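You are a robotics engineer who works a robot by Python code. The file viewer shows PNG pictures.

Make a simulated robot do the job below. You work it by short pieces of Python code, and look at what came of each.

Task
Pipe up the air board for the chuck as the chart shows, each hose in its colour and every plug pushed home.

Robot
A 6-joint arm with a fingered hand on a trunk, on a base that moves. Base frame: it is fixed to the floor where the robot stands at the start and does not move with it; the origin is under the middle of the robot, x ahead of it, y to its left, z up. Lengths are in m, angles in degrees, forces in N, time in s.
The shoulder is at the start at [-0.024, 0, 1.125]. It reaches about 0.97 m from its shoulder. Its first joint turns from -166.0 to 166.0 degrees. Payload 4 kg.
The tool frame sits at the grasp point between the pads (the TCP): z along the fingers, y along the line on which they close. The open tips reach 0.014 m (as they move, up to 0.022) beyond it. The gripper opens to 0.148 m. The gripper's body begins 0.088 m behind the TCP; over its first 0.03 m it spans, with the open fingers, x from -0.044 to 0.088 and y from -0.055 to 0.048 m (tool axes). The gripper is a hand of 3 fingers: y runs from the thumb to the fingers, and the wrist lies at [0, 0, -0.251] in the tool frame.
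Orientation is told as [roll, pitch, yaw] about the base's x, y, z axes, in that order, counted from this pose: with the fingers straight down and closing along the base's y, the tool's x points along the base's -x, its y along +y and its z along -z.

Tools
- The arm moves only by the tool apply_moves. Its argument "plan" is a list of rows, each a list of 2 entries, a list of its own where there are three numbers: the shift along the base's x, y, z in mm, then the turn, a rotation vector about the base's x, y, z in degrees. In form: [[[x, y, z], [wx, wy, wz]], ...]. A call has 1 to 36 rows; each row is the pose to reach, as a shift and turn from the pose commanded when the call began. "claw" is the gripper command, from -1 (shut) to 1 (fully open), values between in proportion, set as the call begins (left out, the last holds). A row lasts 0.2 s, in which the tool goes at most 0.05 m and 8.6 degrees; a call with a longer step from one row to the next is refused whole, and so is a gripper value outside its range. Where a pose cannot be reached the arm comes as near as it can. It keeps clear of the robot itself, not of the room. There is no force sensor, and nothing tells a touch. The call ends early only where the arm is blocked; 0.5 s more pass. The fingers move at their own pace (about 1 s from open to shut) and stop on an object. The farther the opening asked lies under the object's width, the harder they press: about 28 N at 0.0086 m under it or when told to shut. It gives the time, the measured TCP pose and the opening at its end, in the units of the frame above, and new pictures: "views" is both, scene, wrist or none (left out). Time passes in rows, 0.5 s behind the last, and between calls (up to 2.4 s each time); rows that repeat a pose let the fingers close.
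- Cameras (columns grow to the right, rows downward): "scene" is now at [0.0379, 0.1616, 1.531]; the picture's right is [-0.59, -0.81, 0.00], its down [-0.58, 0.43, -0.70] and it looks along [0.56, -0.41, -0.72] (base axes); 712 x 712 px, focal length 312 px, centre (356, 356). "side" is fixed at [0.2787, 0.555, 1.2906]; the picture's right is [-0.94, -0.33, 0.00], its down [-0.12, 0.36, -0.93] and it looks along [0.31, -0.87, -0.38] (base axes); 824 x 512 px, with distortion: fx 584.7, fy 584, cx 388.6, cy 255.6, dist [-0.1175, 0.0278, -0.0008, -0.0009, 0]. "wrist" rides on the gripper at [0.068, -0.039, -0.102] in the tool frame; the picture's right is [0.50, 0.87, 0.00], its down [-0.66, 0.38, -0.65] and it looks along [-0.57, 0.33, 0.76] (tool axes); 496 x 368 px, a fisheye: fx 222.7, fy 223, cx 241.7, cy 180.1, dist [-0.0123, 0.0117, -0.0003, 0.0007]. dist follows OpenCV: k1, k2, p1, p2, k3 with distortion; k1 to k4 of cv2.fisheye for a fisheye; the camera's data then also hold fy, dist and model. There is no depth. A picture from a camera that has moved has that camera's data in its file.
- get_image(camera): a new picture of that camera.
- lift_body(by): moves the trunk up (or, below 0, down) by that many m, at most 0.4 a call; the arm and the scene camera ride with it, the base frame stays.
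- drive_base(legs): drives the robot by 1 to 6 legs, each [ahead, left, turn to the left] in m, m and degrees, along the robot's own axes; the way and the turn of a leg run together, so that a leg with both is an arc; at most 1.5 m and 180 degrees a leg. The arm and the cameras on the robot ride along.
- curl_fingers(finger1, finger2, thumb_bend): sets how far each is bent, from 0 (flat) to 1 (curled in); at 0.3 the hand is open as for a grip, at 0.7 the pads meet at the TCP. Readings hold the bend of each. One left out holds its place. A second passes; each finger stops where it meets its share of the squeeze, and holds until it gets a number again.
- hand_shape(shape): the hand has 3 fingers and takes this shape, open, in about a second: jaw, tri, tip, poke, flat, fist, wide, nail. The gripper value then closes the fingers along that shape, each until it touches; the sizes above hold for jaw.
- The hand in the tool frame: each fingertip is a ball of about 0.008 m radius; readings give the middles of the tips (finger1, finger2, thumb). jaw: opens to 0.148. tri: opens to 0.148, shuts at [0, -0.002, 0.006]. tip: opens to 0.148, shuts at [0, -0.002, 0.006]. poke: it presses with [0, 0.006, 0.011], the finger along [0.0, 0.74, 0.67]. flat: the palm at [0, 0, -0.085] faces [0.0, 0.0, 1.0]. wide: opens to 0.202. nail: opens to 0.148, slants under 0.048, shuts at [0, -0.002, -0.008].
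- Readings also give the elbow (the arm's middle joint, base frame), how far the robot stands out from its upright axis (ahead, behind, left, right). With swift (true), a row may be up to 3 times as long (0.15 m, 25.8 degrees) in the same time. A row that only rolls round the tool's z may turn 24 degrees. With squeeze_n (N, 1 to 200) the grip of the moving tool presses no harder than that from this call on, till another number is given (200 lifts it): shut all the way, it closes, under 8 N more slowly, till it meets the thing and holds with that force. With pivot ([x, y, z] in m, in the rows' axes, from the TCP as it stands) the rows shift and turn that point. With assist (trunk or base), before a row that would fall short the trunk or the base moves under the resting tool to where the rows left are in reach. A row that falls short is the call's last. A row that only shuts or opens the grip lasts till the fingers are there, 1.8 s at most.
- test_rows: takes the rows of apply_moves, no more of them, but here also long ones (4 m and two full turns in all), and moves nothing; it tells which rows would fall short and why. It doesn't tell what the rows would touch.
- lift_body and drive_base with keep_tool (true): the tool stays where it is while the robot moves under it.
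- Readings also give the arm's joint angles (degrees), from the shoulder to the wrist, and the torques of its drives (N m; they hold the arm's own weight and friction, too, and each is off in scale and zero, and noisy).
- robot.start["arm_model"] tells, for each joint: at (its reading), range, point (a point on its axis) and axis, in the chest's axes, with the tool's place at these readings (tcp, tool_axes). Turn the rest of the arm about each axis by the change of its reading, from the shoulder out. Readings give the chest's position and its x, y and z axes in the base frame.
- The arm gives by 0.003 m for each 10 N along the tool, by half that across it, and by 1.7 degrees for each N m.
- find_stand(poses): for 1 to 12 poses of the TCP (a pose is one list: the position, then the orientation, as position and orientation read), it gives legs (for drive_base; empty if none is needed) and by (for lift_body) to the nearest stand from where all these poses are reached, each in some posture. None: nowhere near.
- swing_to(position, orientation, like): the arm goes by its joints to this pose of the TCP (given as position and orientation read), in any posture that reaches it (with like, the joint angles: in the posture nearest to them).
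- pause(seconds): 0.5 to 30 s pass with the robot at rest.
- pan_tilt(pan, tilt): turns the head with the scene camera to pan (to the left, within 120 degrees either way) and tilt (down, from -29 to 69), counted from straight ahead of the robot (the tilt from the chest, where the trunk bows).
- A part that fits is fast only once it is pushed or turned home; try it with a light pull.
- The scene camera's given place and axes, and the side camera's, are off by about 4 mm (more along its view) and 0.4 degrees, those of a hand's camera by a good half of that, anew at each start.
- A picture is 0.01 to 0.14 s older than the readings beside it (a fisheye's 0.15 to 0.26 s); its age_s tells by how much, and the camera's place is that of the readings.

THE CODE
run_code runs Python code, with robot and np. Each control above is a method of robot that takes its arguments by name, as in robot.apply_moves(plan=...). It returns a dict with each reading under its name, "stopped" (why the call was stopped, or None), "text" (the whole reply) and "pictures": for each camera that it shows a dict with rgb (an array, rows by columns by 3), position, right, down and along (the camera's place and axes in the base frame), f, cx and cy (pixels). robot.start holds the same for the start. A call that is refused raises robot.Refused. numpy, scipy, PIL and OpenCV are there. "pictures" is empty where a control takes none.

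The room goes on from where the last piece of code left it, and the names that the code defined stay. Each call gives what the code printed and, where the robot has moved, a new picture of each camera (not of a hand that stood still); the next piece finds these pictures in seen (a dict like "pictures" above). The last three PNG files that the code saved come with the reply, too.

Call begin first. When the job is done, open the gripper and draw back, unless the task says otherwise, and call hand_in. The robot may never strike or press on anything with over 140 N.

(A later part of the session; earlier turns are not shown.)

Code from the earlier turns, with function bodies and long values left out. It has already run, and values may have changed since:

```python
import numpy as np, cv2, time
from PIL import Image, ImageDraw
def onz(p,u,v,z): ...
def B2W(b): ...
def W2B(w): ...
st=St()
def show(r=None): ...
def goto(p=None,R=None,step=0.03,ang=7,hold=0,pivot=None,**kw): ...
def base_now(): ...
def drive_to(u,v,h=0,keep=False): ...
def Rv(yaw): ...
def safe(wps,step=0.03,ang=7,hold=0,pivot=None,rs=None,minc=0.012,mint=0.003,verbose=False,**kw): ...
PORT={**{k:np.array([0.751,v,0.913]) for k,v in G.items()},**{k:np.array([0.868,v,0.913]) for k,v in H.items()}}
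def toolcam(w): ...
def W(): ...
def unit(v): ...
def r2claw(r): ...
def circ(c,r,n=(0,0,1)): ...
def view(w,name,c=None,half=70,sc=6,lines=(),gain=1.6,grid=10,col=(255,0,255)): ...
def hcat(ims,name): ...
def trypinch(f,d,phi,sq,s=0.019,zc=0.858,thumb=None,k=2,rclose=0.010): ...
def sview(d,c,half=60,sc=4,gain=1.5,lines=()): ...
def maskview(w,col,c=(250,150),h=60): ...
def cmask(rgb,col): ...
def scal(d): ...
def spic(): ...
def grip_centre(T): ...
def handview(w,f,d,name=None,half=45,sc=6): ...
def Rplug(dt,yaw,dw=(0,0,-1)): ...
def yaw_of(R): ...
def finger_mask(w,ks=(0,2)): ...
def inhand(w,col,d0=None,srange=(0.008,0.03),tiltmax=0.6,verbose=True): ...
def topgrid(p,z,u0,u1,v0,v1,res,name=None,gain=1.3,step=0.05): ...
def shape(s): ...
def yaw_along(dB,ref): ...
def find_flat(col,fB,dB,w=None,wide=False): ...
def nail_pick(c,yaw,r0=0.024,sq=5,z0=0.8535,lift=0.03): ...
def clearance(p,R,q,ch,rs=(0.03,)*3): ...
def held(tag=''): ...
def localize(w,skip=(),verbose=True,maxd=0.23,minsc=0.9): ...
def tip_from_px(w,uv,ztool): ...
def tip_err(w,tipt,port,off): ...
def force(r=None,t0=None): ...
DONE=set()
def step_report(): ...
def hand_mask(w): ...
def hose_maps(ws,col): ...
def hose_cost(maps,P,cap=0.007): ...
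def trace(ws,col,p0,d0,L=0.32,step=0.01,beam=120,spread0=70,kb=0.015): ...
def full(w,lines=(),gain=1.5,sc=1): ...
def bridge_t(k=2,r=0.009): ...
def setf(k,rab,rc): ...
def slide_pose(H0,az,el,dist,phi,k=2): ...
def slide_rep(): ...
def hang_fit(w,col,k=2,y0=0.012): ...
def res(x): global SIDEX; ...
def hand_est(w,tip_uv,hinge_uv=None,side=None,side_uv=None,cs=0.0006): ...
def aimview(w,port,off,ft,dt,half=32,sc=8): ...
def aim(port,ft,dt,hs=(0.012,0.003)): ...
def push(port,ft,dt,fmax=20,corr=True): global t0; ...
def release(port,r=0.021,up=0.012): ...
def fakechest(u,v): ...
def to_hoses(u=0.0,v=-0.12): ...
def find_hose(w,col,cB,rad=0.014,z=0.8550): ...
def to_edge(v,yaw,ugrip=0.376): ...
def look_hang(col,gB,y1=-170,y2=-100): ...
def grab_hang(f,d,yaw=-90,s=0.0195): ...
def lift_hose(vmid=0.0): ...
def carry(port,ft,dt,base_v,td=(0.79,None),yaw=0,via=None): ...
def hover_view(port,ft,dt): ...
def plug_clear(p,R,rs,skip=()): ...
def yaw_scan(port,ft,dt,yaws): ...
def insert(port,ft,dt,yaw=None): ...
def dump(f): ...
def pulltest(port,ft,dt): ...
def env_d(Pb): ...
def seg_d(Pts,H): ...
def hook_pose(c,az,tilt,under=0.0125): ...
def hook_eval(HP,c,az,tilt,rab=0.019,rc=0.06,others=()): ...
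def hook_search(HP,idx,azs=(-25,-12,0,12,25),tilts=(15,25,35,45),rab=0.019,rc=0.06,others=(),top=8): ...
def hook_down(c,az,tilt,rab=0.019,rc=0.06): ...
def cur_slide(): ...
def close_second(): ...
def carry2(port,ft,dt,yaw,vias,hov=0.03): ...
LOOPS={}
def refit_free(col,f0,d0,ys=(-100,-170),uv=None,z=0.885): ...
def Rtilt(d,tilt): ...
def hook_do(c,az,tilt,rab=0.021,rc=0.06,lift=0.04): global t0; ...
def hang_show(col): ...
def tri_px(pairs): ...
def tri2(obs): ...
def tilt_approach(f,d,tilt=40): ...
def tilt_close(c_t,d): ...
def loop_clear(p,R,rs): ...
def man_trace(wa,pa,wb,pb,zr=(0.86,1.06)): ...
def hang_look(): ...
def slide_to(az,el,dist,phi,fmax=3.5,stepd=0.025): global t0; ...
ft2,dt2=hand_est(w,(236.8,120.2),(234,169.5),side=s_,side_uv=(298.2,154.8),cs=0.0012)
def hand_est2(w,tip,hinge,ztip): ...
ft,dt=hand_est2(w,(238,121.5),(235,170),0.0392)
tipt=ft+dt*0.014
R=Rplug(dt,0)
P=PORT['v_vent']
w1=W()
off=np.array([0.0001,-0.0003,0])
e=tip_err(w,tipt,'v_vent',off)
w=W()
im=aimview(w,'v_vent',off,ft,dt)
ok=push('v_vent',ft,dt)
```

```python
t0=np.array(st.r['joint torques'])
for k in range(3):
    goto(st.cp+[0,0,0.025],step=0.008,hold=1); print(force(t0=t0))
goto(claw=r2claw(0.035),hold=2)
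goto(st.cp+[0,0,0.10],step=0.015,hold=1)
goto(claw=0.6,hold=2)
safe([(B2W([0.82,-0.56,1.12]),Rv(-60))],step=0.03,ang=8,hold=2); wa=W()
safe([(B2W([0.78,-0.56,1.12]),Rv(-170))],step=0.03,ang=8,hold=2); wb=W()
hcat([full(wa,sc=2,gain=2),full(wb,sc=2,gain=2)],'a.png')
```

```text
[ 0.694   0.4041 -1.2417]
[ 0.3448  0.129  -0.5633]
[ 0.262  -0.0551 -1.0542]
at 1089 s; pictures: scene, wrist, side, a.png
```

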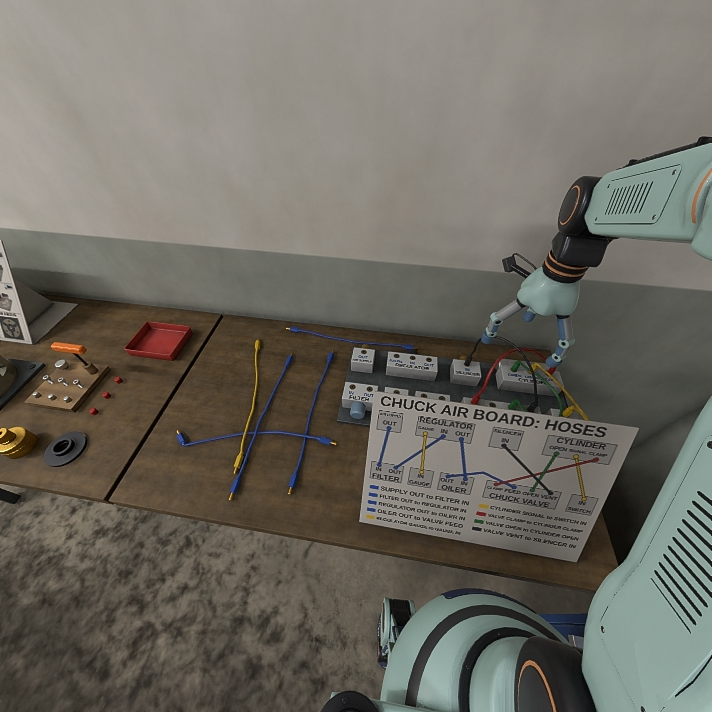

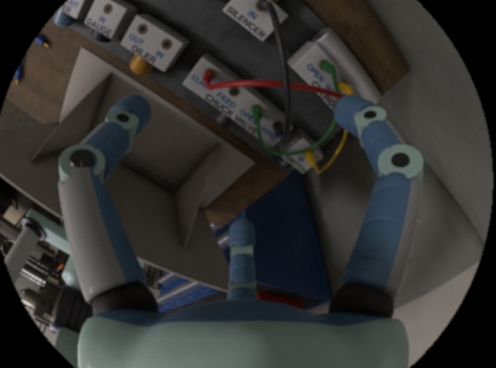

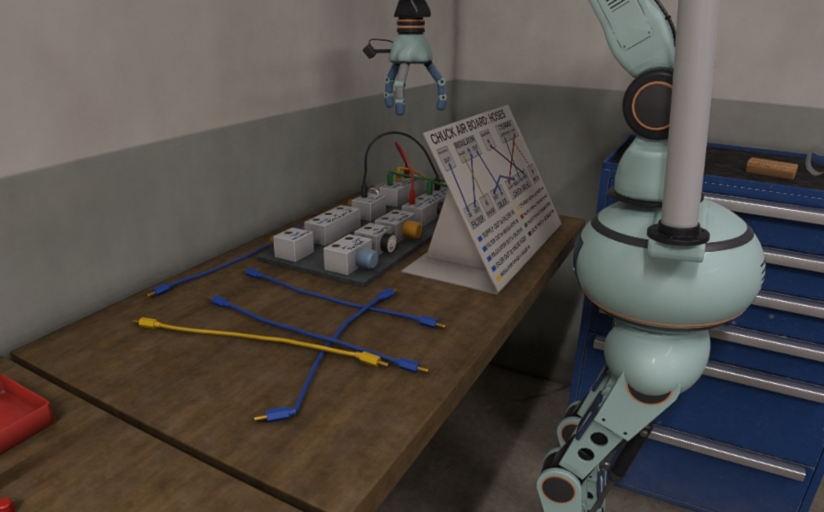

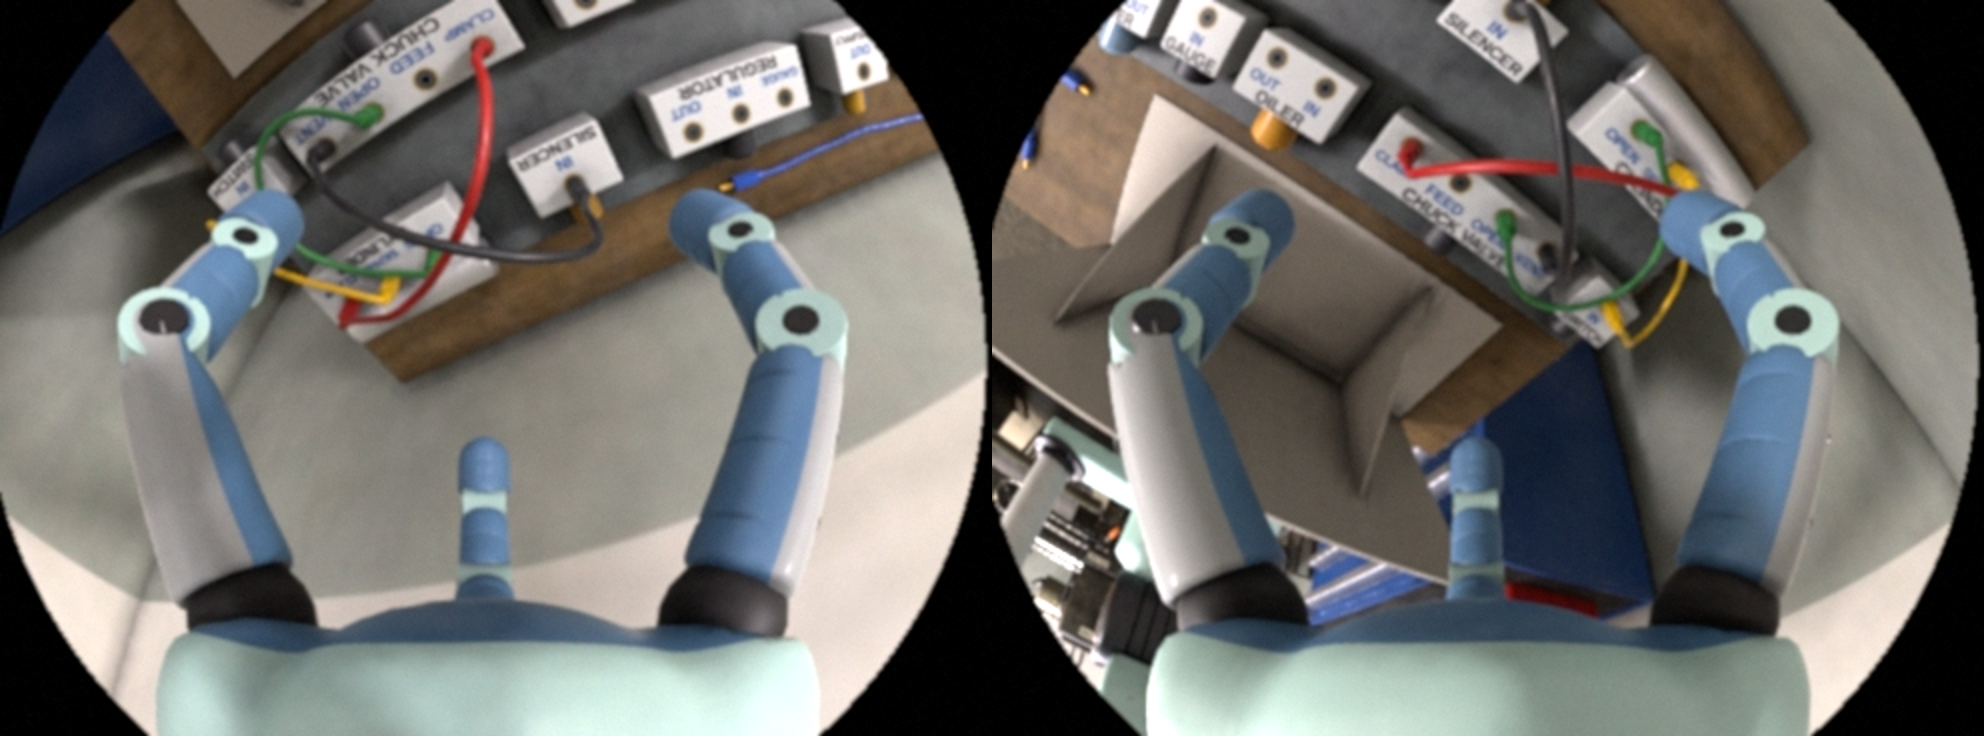

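```python
pa=np.array([(330,205),(380,230),(440,247),(500,257),(560,258)])/2
pb=(np.array([(1568,280),(1569,230),(1567,170),(1561,110),(1550,60),(1535,15)])-[992,0])/2
K1=man_trace(wa,pa,wb,pb,zr=(0.94,1.09))
LOOPS['black']=np.vstack([B2W(PORT['v_vent']+[0,0,0.036]),K1,B2W(PORT['sil']+[0,0,0.08]),B2W(PORT['sil']+[0,0,0.036])])
LOOPS['red']=np.vstack([LOOPS['red'],B2W(PORT['v_clamp']+[0,0,0.036])])
sp=to_hoses()
topgrid(sp,0.855,0.40,1.02,-0.30,0.30,0.0008,gain=1.4).save('b.png')
safe([(B2W([0.50,-0.10,1.10]),Rv(-60)),(B2W([0.55,-0.128,0.93]),Rv(-180)),(B2W([0.55,-0.128,0.895]),Rv(-180))],ang=8,hold=1,rs=[0.05]*3)
shape('nail'); goto(claw=0.2,hold=3)
w=W()
out=find_flat('blue',(0.505,-0.128),(-1,0.03),w); f,d=out[0],out[1]
hc,hd=find_hose(w,'blue',W2B(f-d*0.052))
print(yaw_along(W2B(hd),-190))
hcat([st.pv,full(w,[circ(hc,0.004)])],'a.png')
```

```text
[ 0.778  -0.628   1.0135] 0.02
[ 0.7965 -0.601   1.0435] 0.01
[ 0.8143 -0.5798  1.0525] 0.03
[ 0.8318 -0.5604  1.0515] 0.1
[ 0.8502 -0.5387  1.042 ] 0.08
base (array([-0.0029, -0.1103]), 1.5999999999999996) None chest [-0.0427 -0.1125  1.1704] [0.475, 0.26, 0.335, 0.26]
flat plug [ 0.5022 -0.1285  0.8565] [-0.9987  0.0511  0.0017] e 0.12
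hose [ 0.5539 -0.1314  0.855 ] [-1.      0.0026  0.    ] width 6.1
-180.15106322357607
at 1110 s; pictures: scene, wrist, side, b.png, a.png
```

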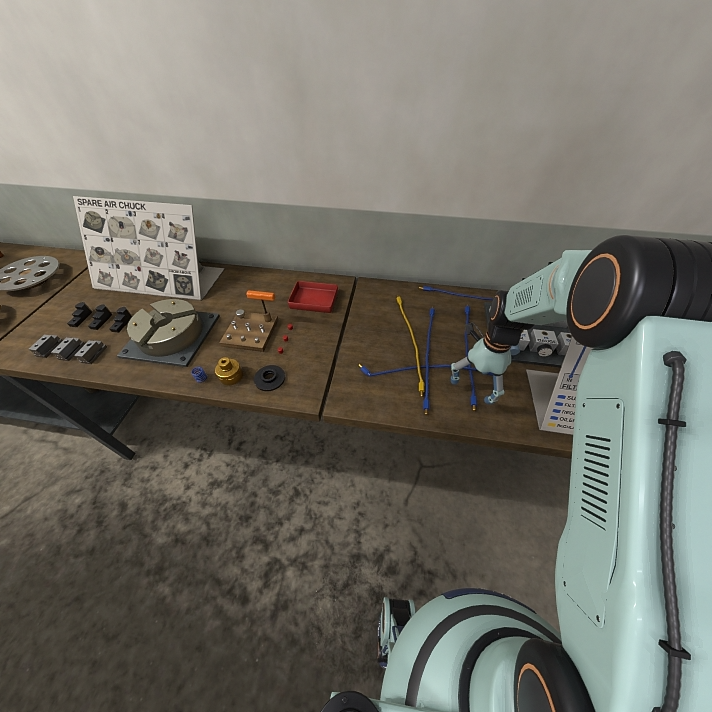

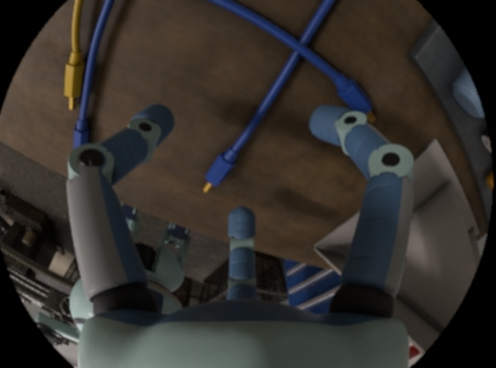

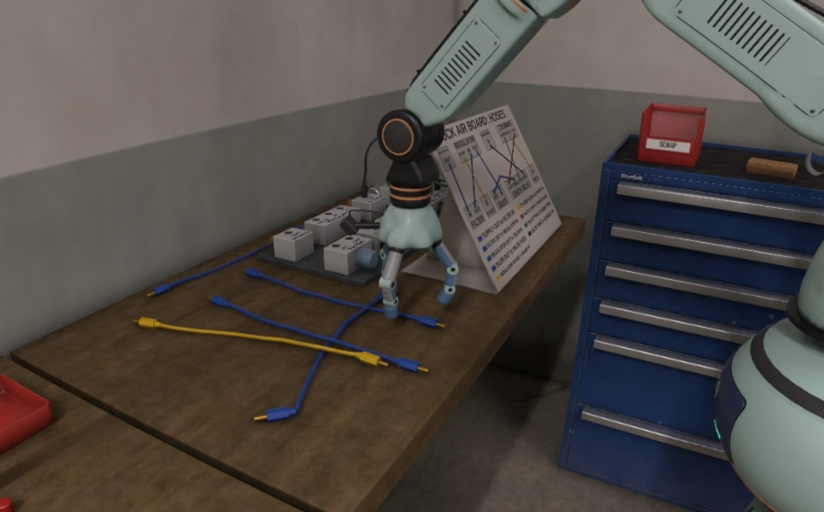

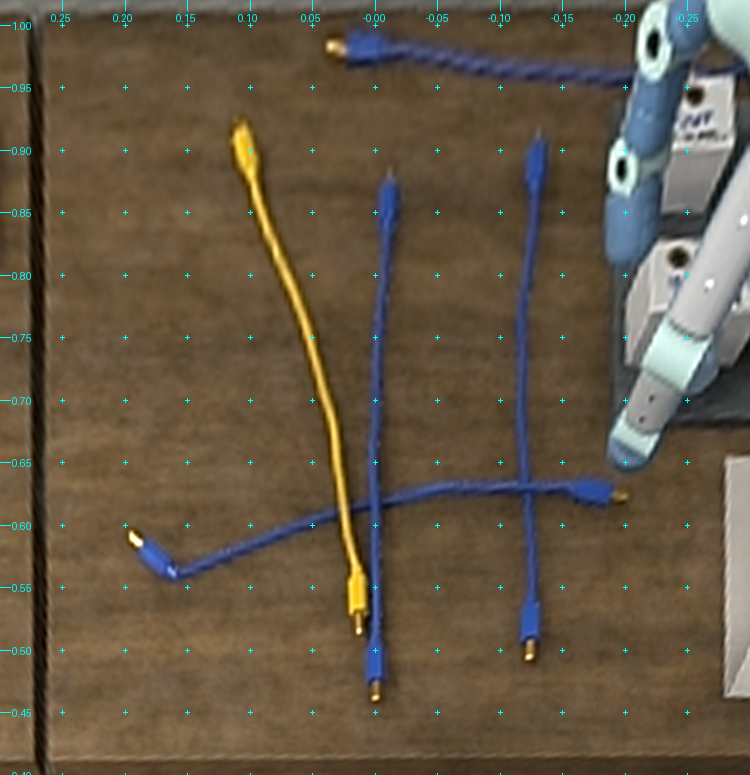

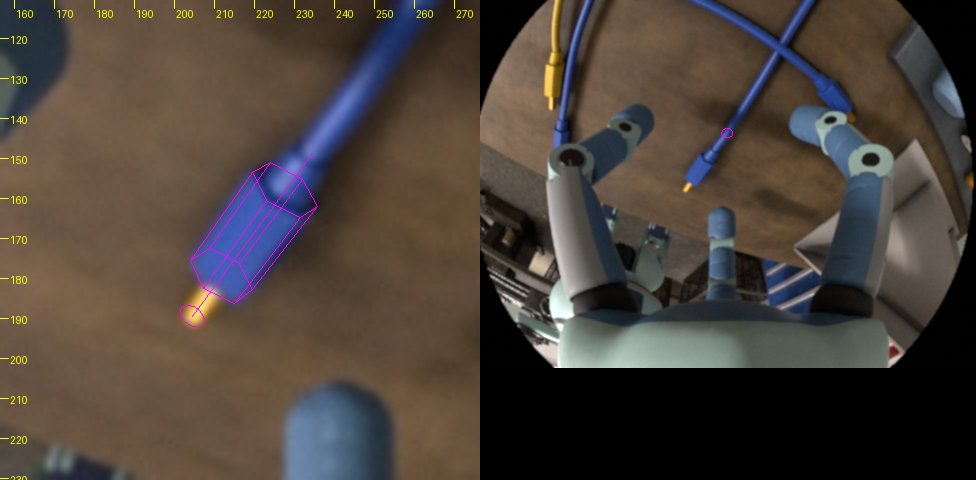

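```python
nail_pick(hc,-180,r0=0.022,z0=0.854,lift=0.06); s1=spic()
to_edge(-0.115,-180)
shape('jaw')
safe([(B2W([0.37,-0.115,0.885]),Rv(-100))],hold=3,rs=[0.082]*3)
hcat([Image.fromarray(s1['rgb'])],'a.png')
```

```text
down dz 1.3 [0.8629 0.8636 0.8633] [ 0.01 -0.28  0.17  0.08  0.01  0.11  0.  ]
shut [[0.0081, 0.005, -0.0059], [-0.007, 0.0056, -0.006], [0.0005, -0.009, -0.0061]] 0.0
lift [[0.007, 0.0046, -0.0063], [-0.007, 0.0056, -0.006], [0.0005, -0.009, -0.0061]] 0.0
at edge opening 0.0
at 1127 s; pictures: scene, wrist, side, a.png
```

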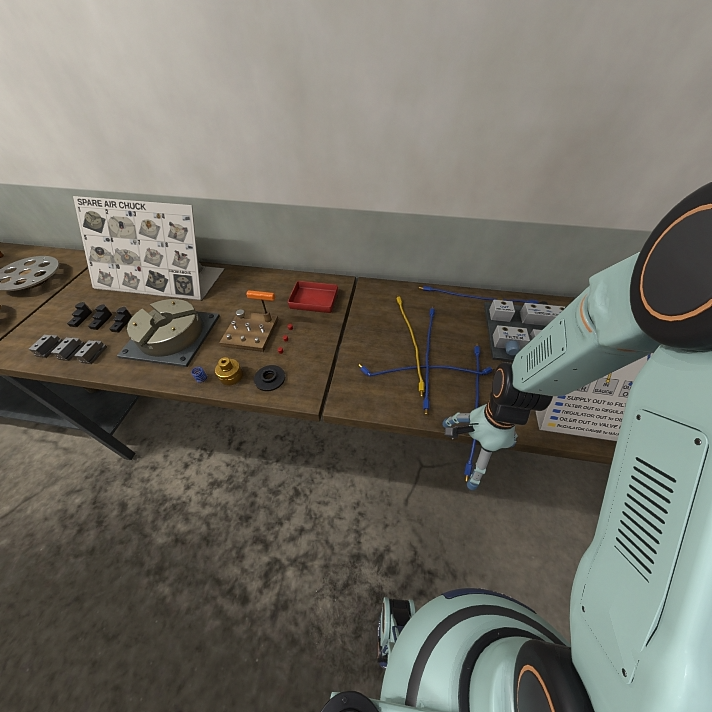

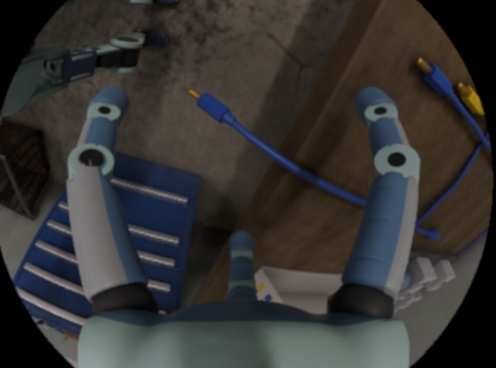

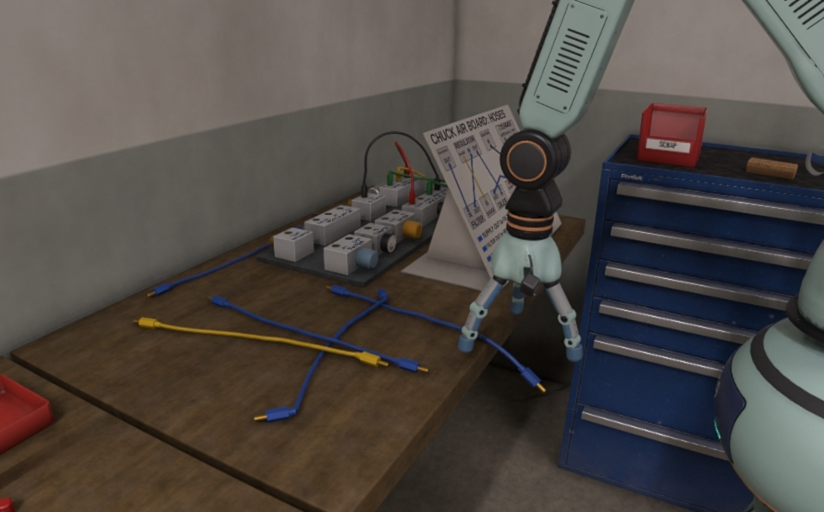

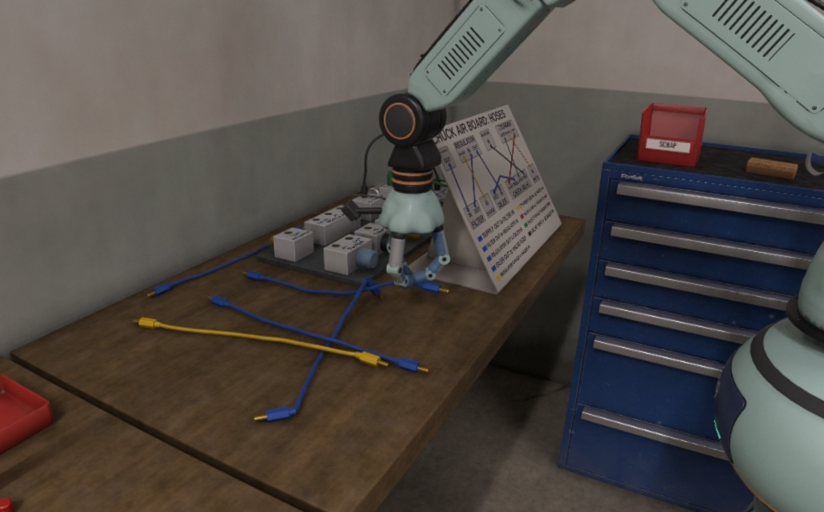

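```python
f,d=refit_free('blue',B2W([0.336,-0.113,0.813]),B2W(unit(np.array([-0.82,0.08,-0.56]))),ys=(-100,-170))
im0=Image.open('a.png').copy(); im0.save('b.png')
w0,c_t=tilt_approach(f,d)
```

```text
plug [ 0.335  -0.1155  0.8081] [-0.7328 -0.0009 -0.6805] 0.13119481212506043
{'chart': np.float64(0.1068), 'table': np.float64(0.0015), 'blocks': np.float64(0.1636), 'wall': np.float64(0.5099), 'mast': np.float64(0.1152), 'dome': np.float64(0.2096), 'ik': np.float64(0.0), 'dq': np.float64(0.7377), 'marg': np.float64(45.4734), 'qend': array([ 1.8093, 57.5037,  0.    , 93.7261, -0.1387, 64.7631, -0.2819])}
Traceback (most recent call last):
  File "code151", line 3, in <module>
    w0,c_t=tilt_approach(f,d)
           ~~~~~~~~~~~~~^^^^^
  File "code127", line 14, in tilt_approach
    safe([(p+B2W([-0.004,0,0.02]),R),(p,R)],step=0.006,hold=2,rs=[0.023]*3,mint=0.002)
    ~~~~^^^^^^^^^^^^^^^^^^^^^^^^^^^^^^^^^^^^^^^^^^^^^^^^^^^^^^^^^^^^^^^^^^^^^^^^^^^^^^
Exception: unsafe
at 1135 s; pictures: scene, wrist, side, a.png, b.png
```

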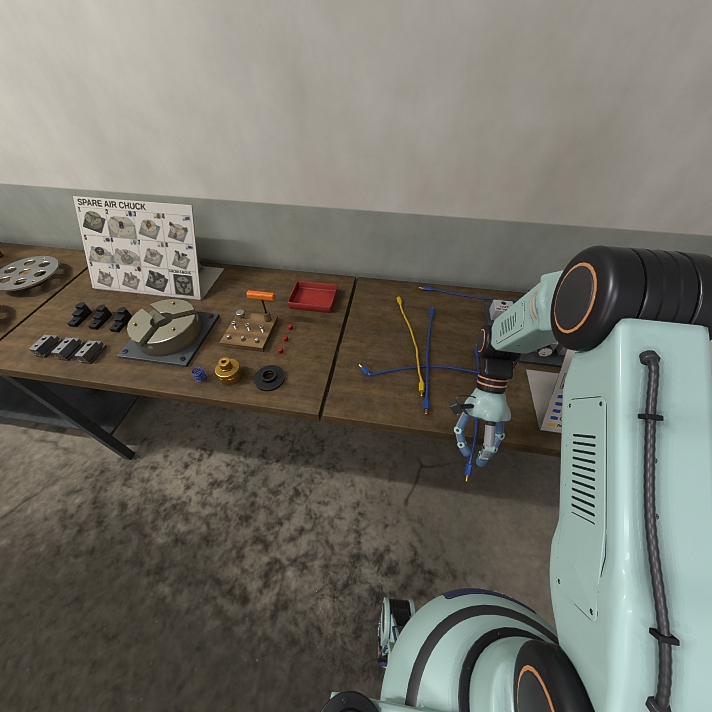

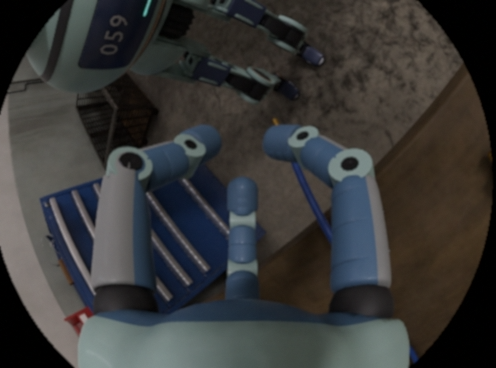

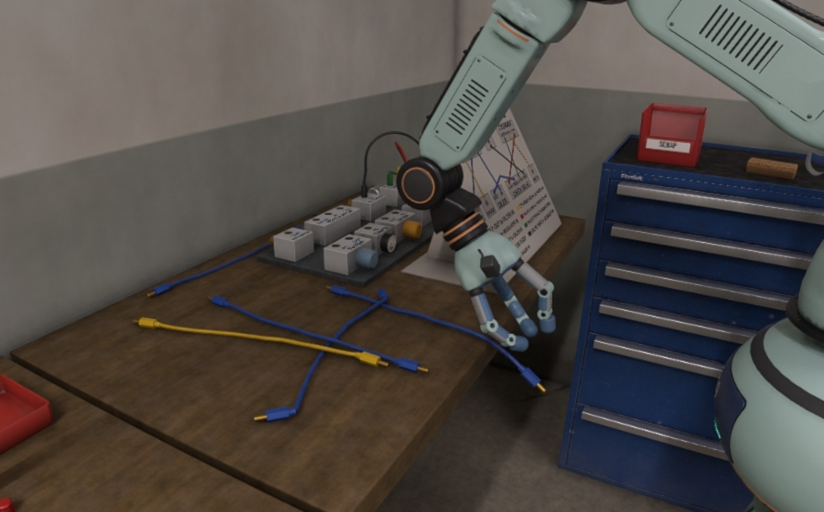

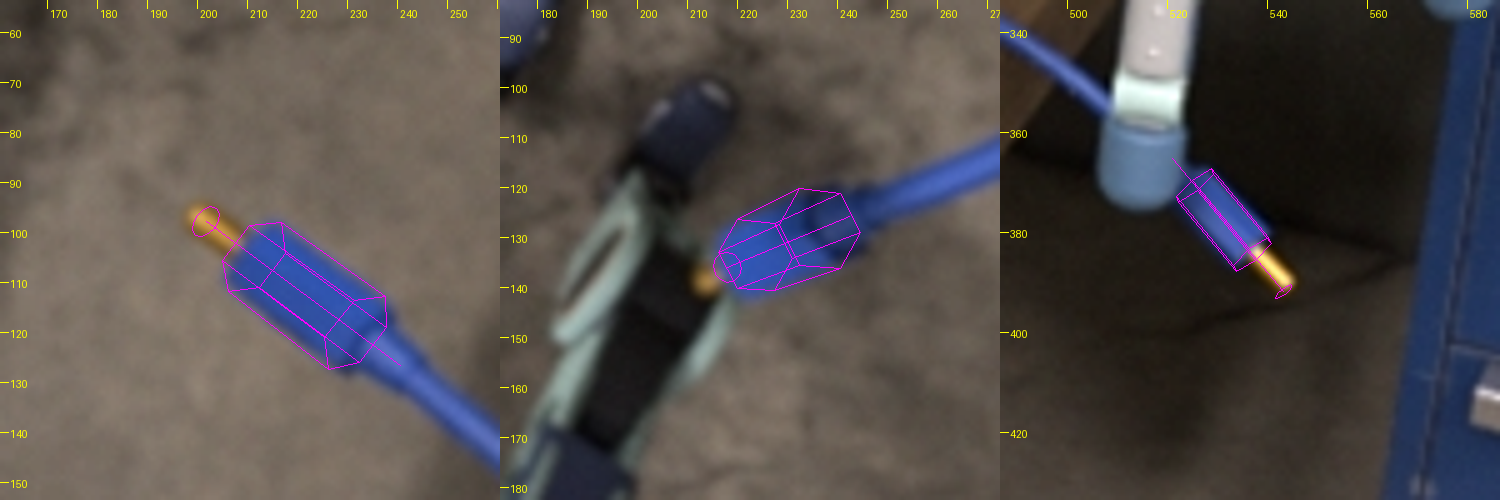

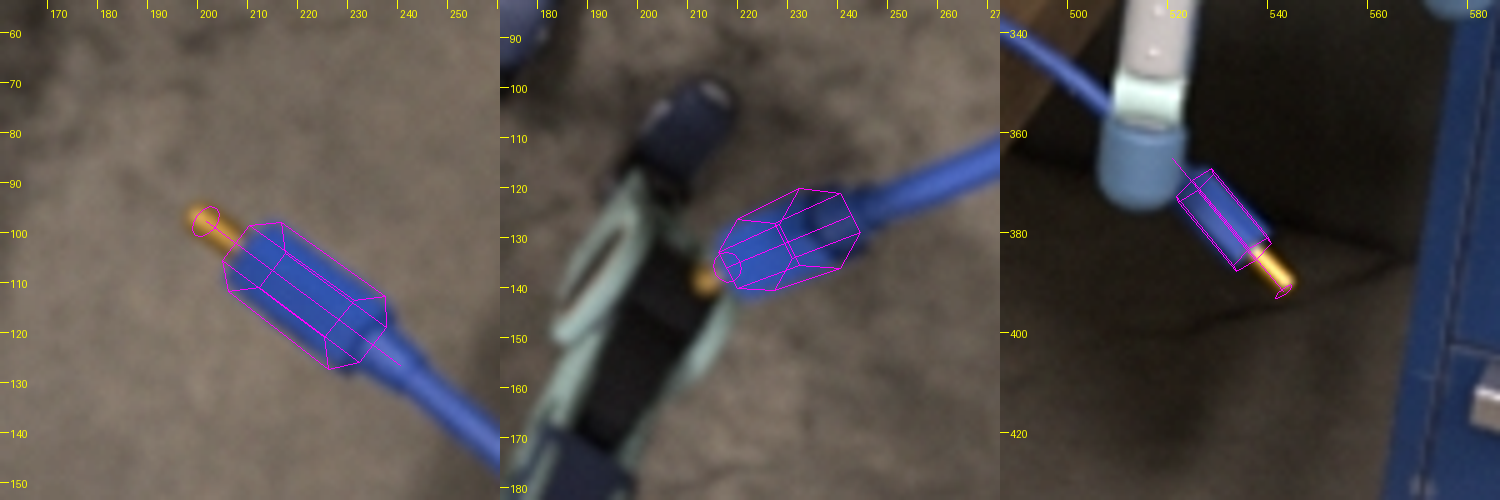

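```python
w1,w2=st.hv
T,e1=tri2([(w1,(200.5,96.8)),(w2,(214,138.7))]); Hn,e2=tri2([(w1,(243,128)),(w2,(244,124.5))])
print(W2B(T),e1,W2B(Hn),e2,np.linalg.norm(T-Hn))
d=unit(T-Hn); f=T-d*0.0125; print(W2B(f),W2B(d))
w0,c_t=tilt_approach(f,d,36)
```

```text
[ 0.3238 -0.1121  0.806 ] [[-0.1, 0.2], [-0.1, -0.2]] [ 0.3635 -0.1154  0.8336] [[0.1, -0.1], [0.1, 0.1]] 0.048422295579015215
[ 0.3341 -0.113   0.8131] [-0.8187  0.0676 -0.5702]
centre in tool [ 1.  -1.7  5.3]
at 1140 s; pictures: scene, wrist, side, a.png
```

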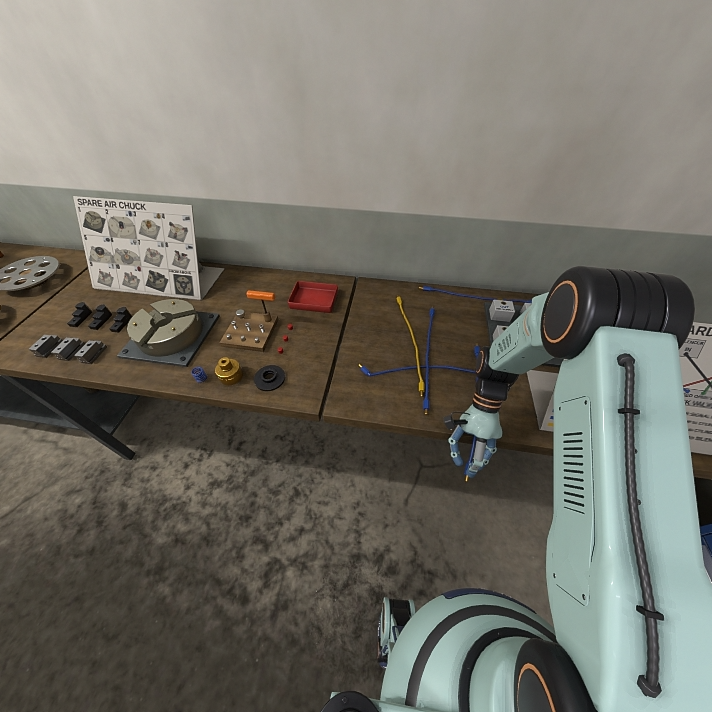

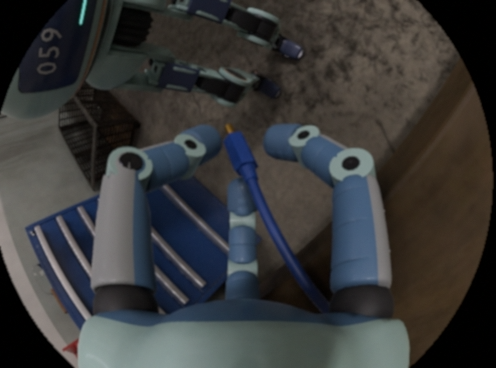

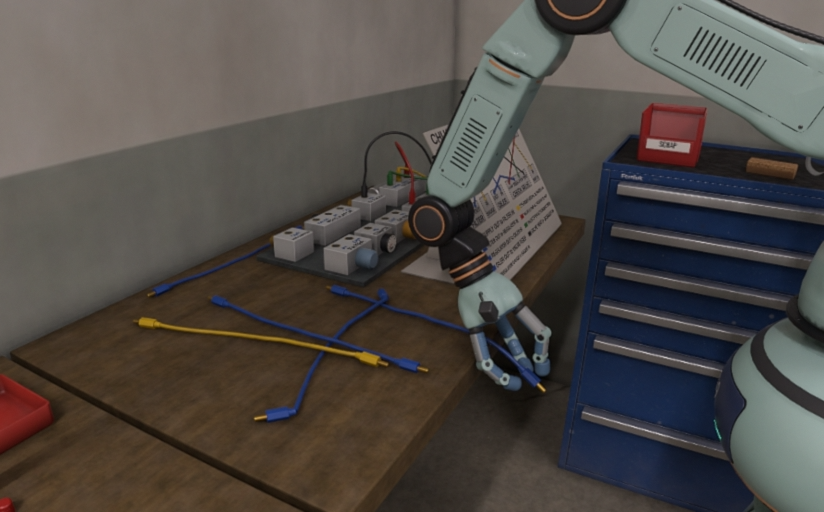

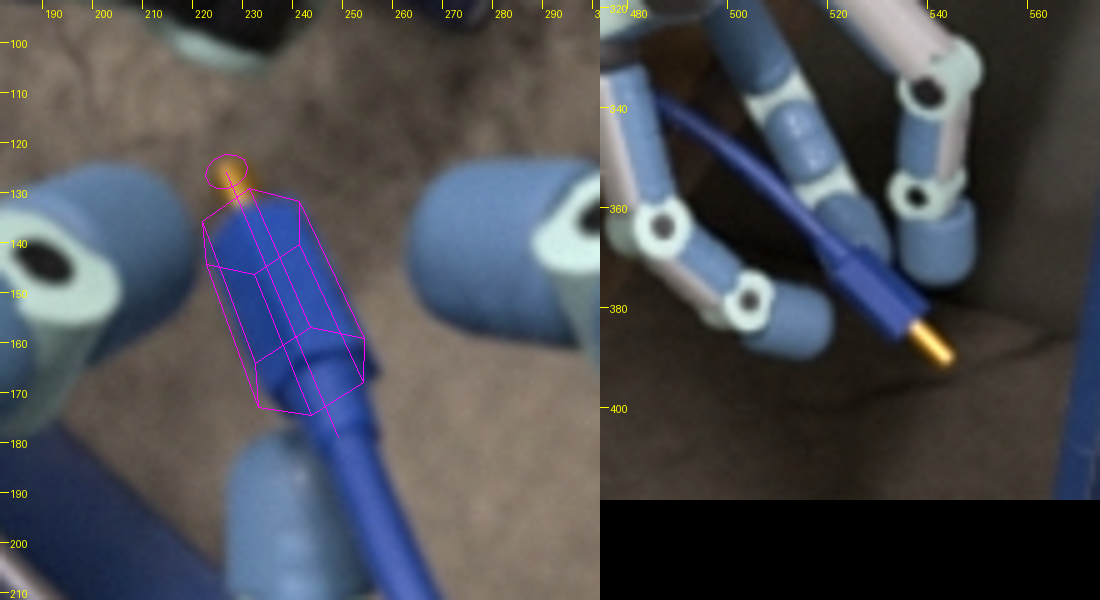

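```python
w=tilt_close(c_t,d); Image.open('a.png').save('b.png')
safe([(B2W([0.36,-0.12,0.97]),Rv(-90)),(B2W([0.38,-0.13,1.05]),Rv(-90))],step=0.01,hold=1); held()
s1=spic()
safe([(B2W([0.42,-0.12,1.17]),Rv(-90))],step=0.012,hold=3); held(); s2=spic()
hcat([Image.fromarray(s1['rgb']),Image.fromarray(s2['rgb'])],'a.png')
```

```text
held  c [1.4 0.8 5.4] rad 12.4 open 0.0106
held  c [1.1 1.5 5.2] rad 11.4 open 0.0107
held  c [0.8 1.8 5.2] rad 11.7 open 0.0107
held  c [0.8 2.3 4.5] rad 11.5 open 0.0107
held  c [0.8 1.9 5. ] rad 11.7 open 0.0107
at 1154 s; pictures: scene, wrist, side, b.png, a.png
```

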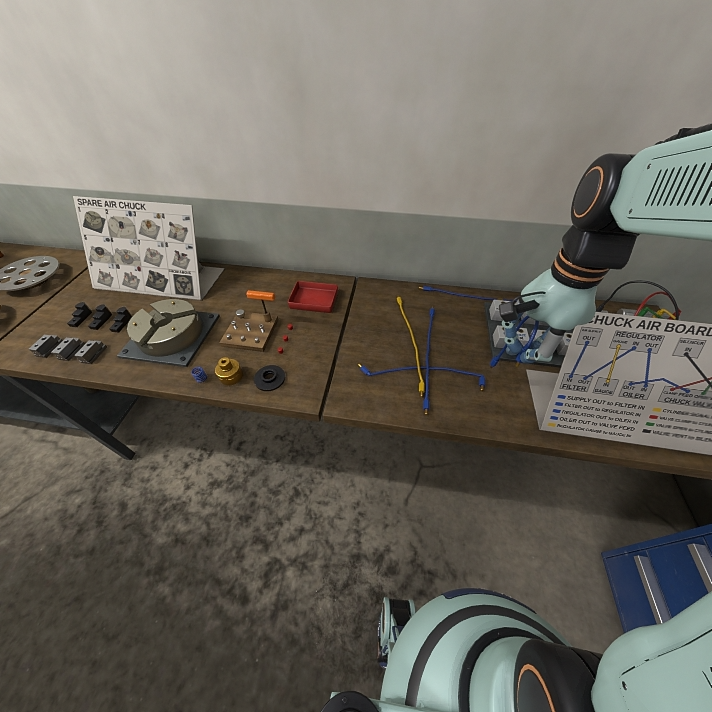

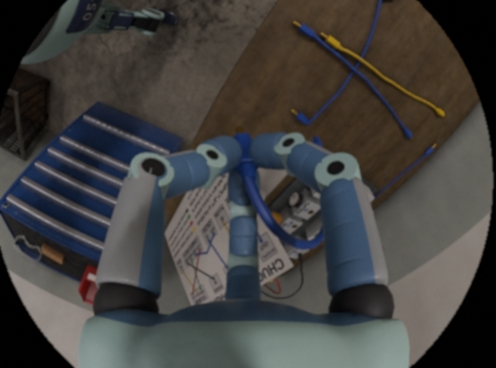

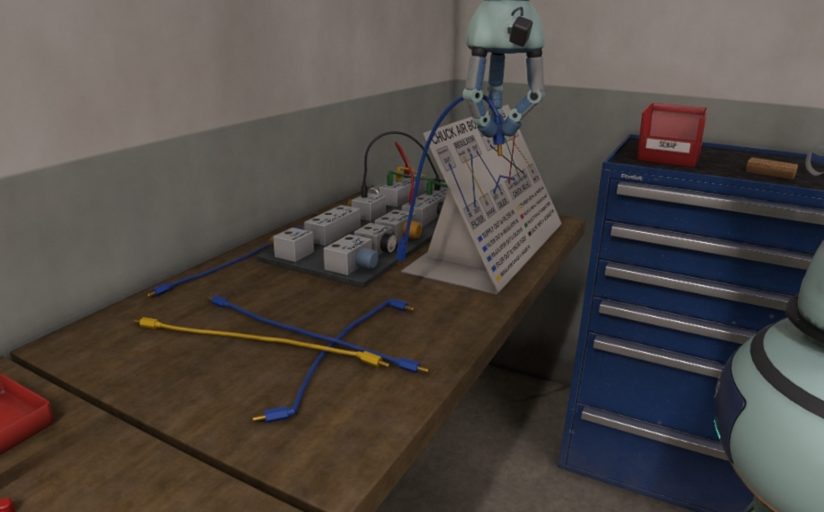

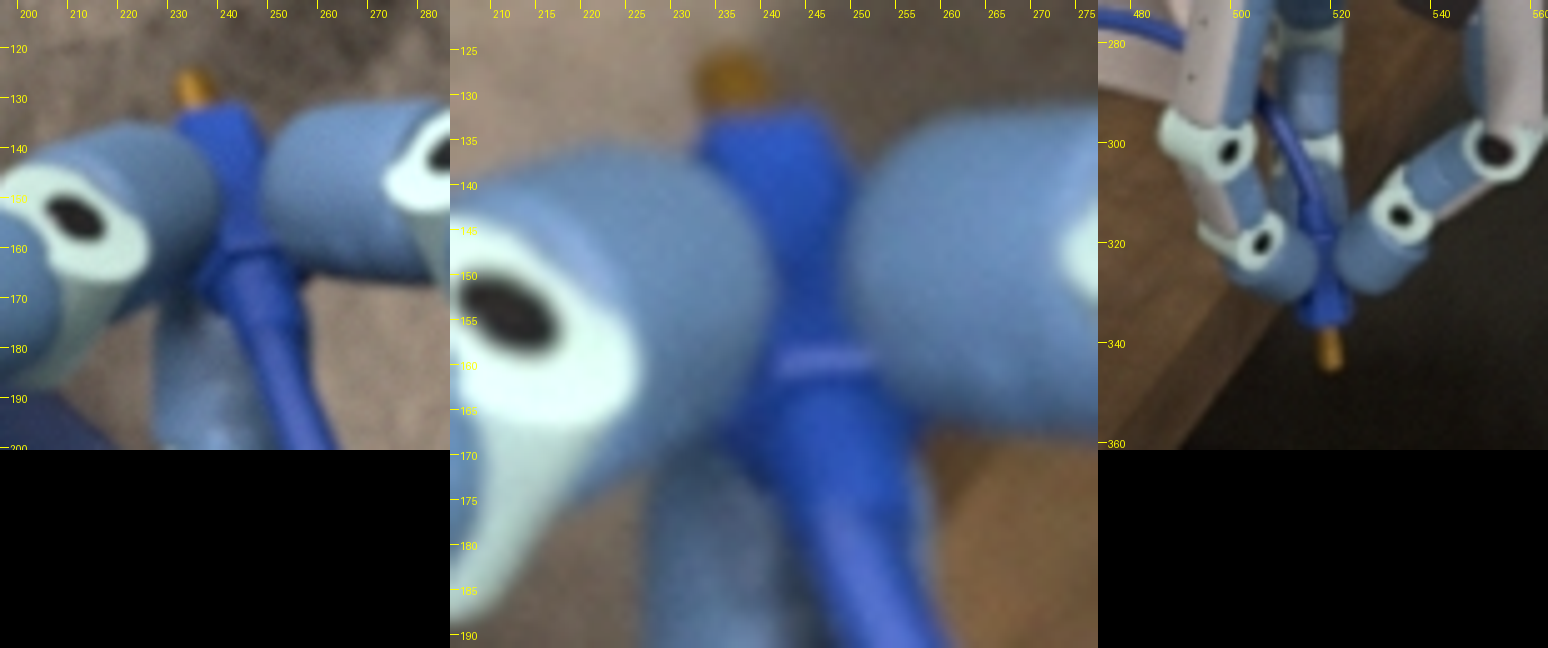

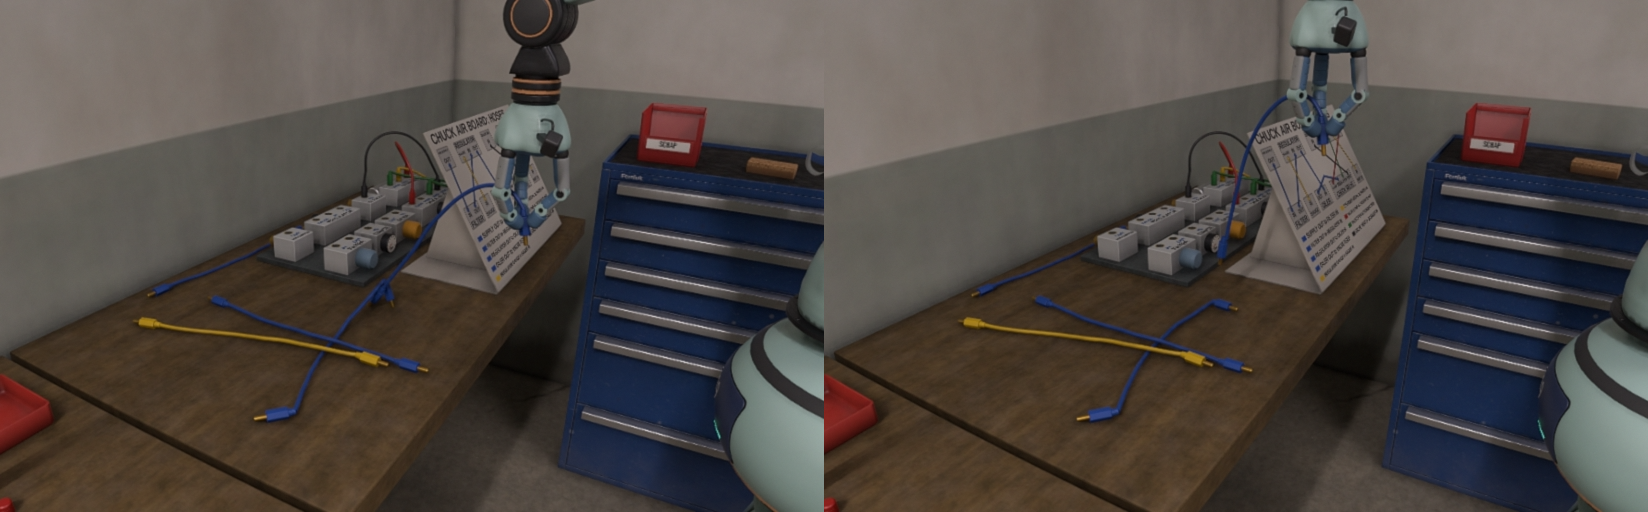

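```python
safe([(B2W([0.45,-0.08,1.22]),Rv(-50)),(B2W([0.47,-0.05,1.24]),Rv(0))],step=0.015,ang=4,hold=2); held()
drive_to(0.272,-0.15,0); held()
b,_=base_now()
safe([(B2W([0.795,b[1]-0.03,1.22]),Rv(0))],step=0.012,hold=1)
drive_to(0.272,-0.33,0); held()
safe([(B2W([0.80,-0.29,1.11]),Rv(0))],step=0.01,hold=10)
w=W(); s_=spic()
hcat([view(w,None,c=(242,156),half=36,sc=9,gain=2.0,grid=5),sview(s_,st.p,25,12)],'a.png'); show()
```

```text
held  c [0.3 1.6 5.1] rad 11.4 open 0.0106
base (array([ 0.2746, -0.1525]), 0.09999999999999964) None chest [ 0.2376 -0.1521  1.1698] [0.531, 0.26, 0.334, 0.26]
held  c [0.3 1.6 5.1] rad 11.4 open 0.0107
base (array([ 0.2743, -0.3289]), 0.09999999999999964) None chest [ 0.2335 -0.3282  1.1703] [0.572, 0.26, 0.336, 0.26]
held  c [0.3 1.6 5.1] rad 11.4 open 0.0107
t 1173.8 B [ 0.8009 -0.2918  1.1115] ori [0.2, 0.2, -10.1] open 0.0105 bend [0.68, 0.69, 0.68] q [-4.0, 24.4, 0.0, 87.6, -0.3, 64.2, -85.7] stop None
at 1174 s; pictures: scene, wrist, side, a.png
```

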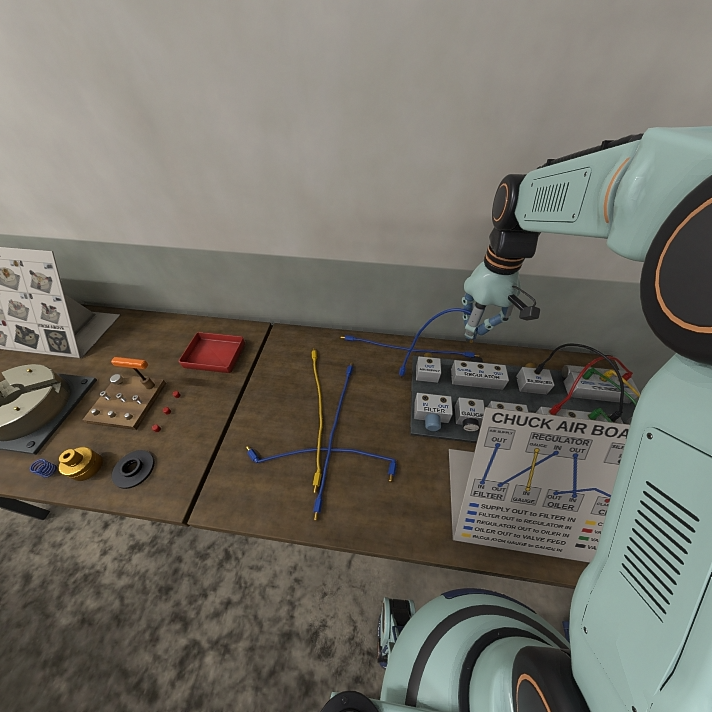

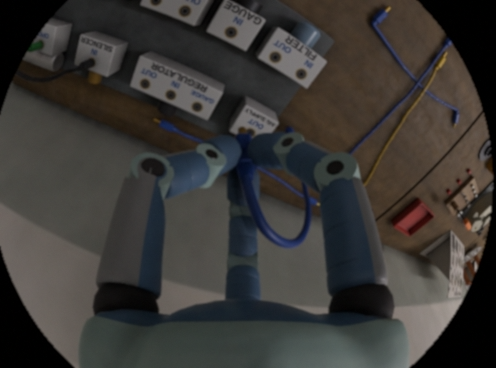

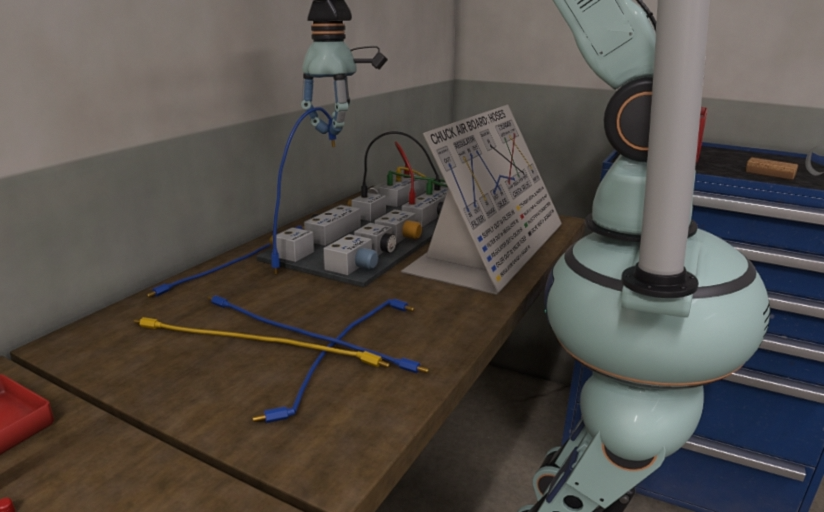

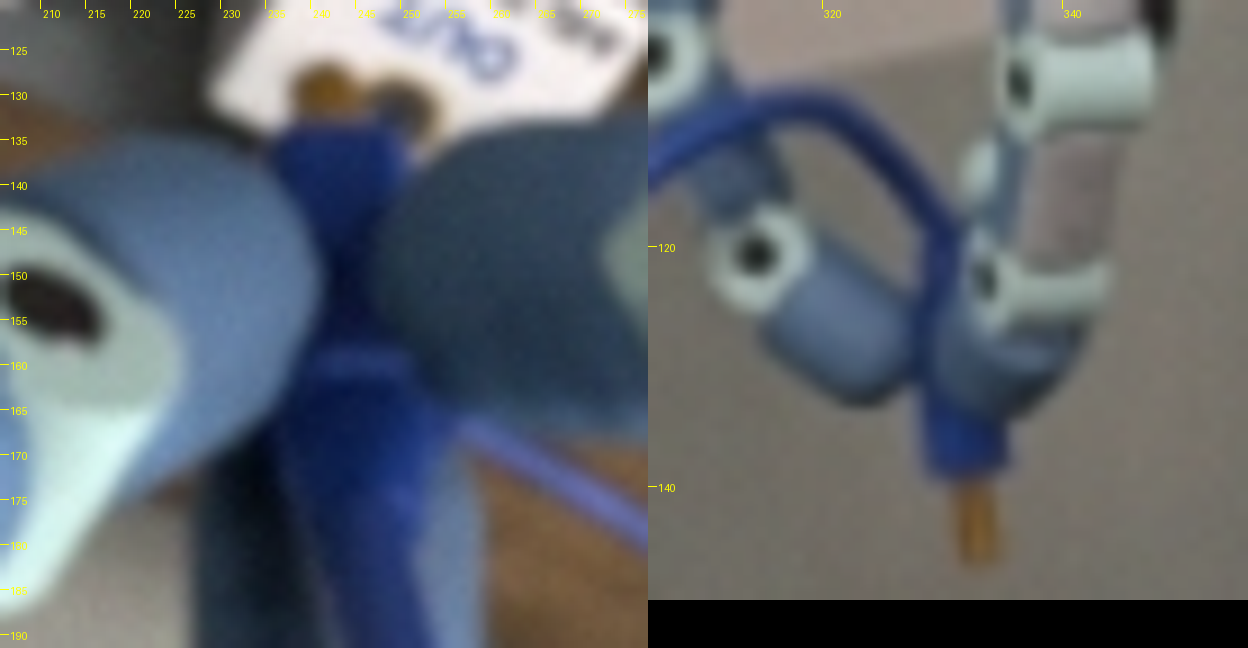

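```python
X,er=tri2([(w,(241.7,129.8)),(s_,(333,146.2))]); print(er,(w['tR'].T@(X-w['tp'])*1000).round(1))
ft,dt=hand_est(w,(241.7,129.8),(246,177))
R=Rplug(dt,0); tipt=ft+dt*0.014; P=PORT['reg_out']
print(loop_clear(B2W(P-[0,0,0.014])-R@tipt,R,[0.012]*3))
safe([(B2W([0.79,-0.31,1.08]),Rv(5)),(B2W([0.80,-0.35,1.03]),Rv(5)),(B2W([0.84,-0.39,1.0]),R),(B2W(P+[0,0,0.03])-R@tipt,R)],step=0.012,hold=2); held()
w=hover_view('reg_out',ft,dt)
```

```text
[[-0.0, 0.8], [0.3, 0.1]] [ 1.8 -1.3 39.2]
tip [ 1.6 -1.2 41.3] d [ 0.036 -0.075  0.997] tilt 4.8 s 22.3 res 0.4
{'green': 167, 'yellow1': 211, 'red': 53, 'black': 45}
held  c [0.6 1.7 5.6] rad 11.5 open 0.0105
loc ['reg_out'] [[-0.0, -0.2]] -> [-0.01 -0.16]
at 1179 s; pictures: scene, wrist, side, a.png
```

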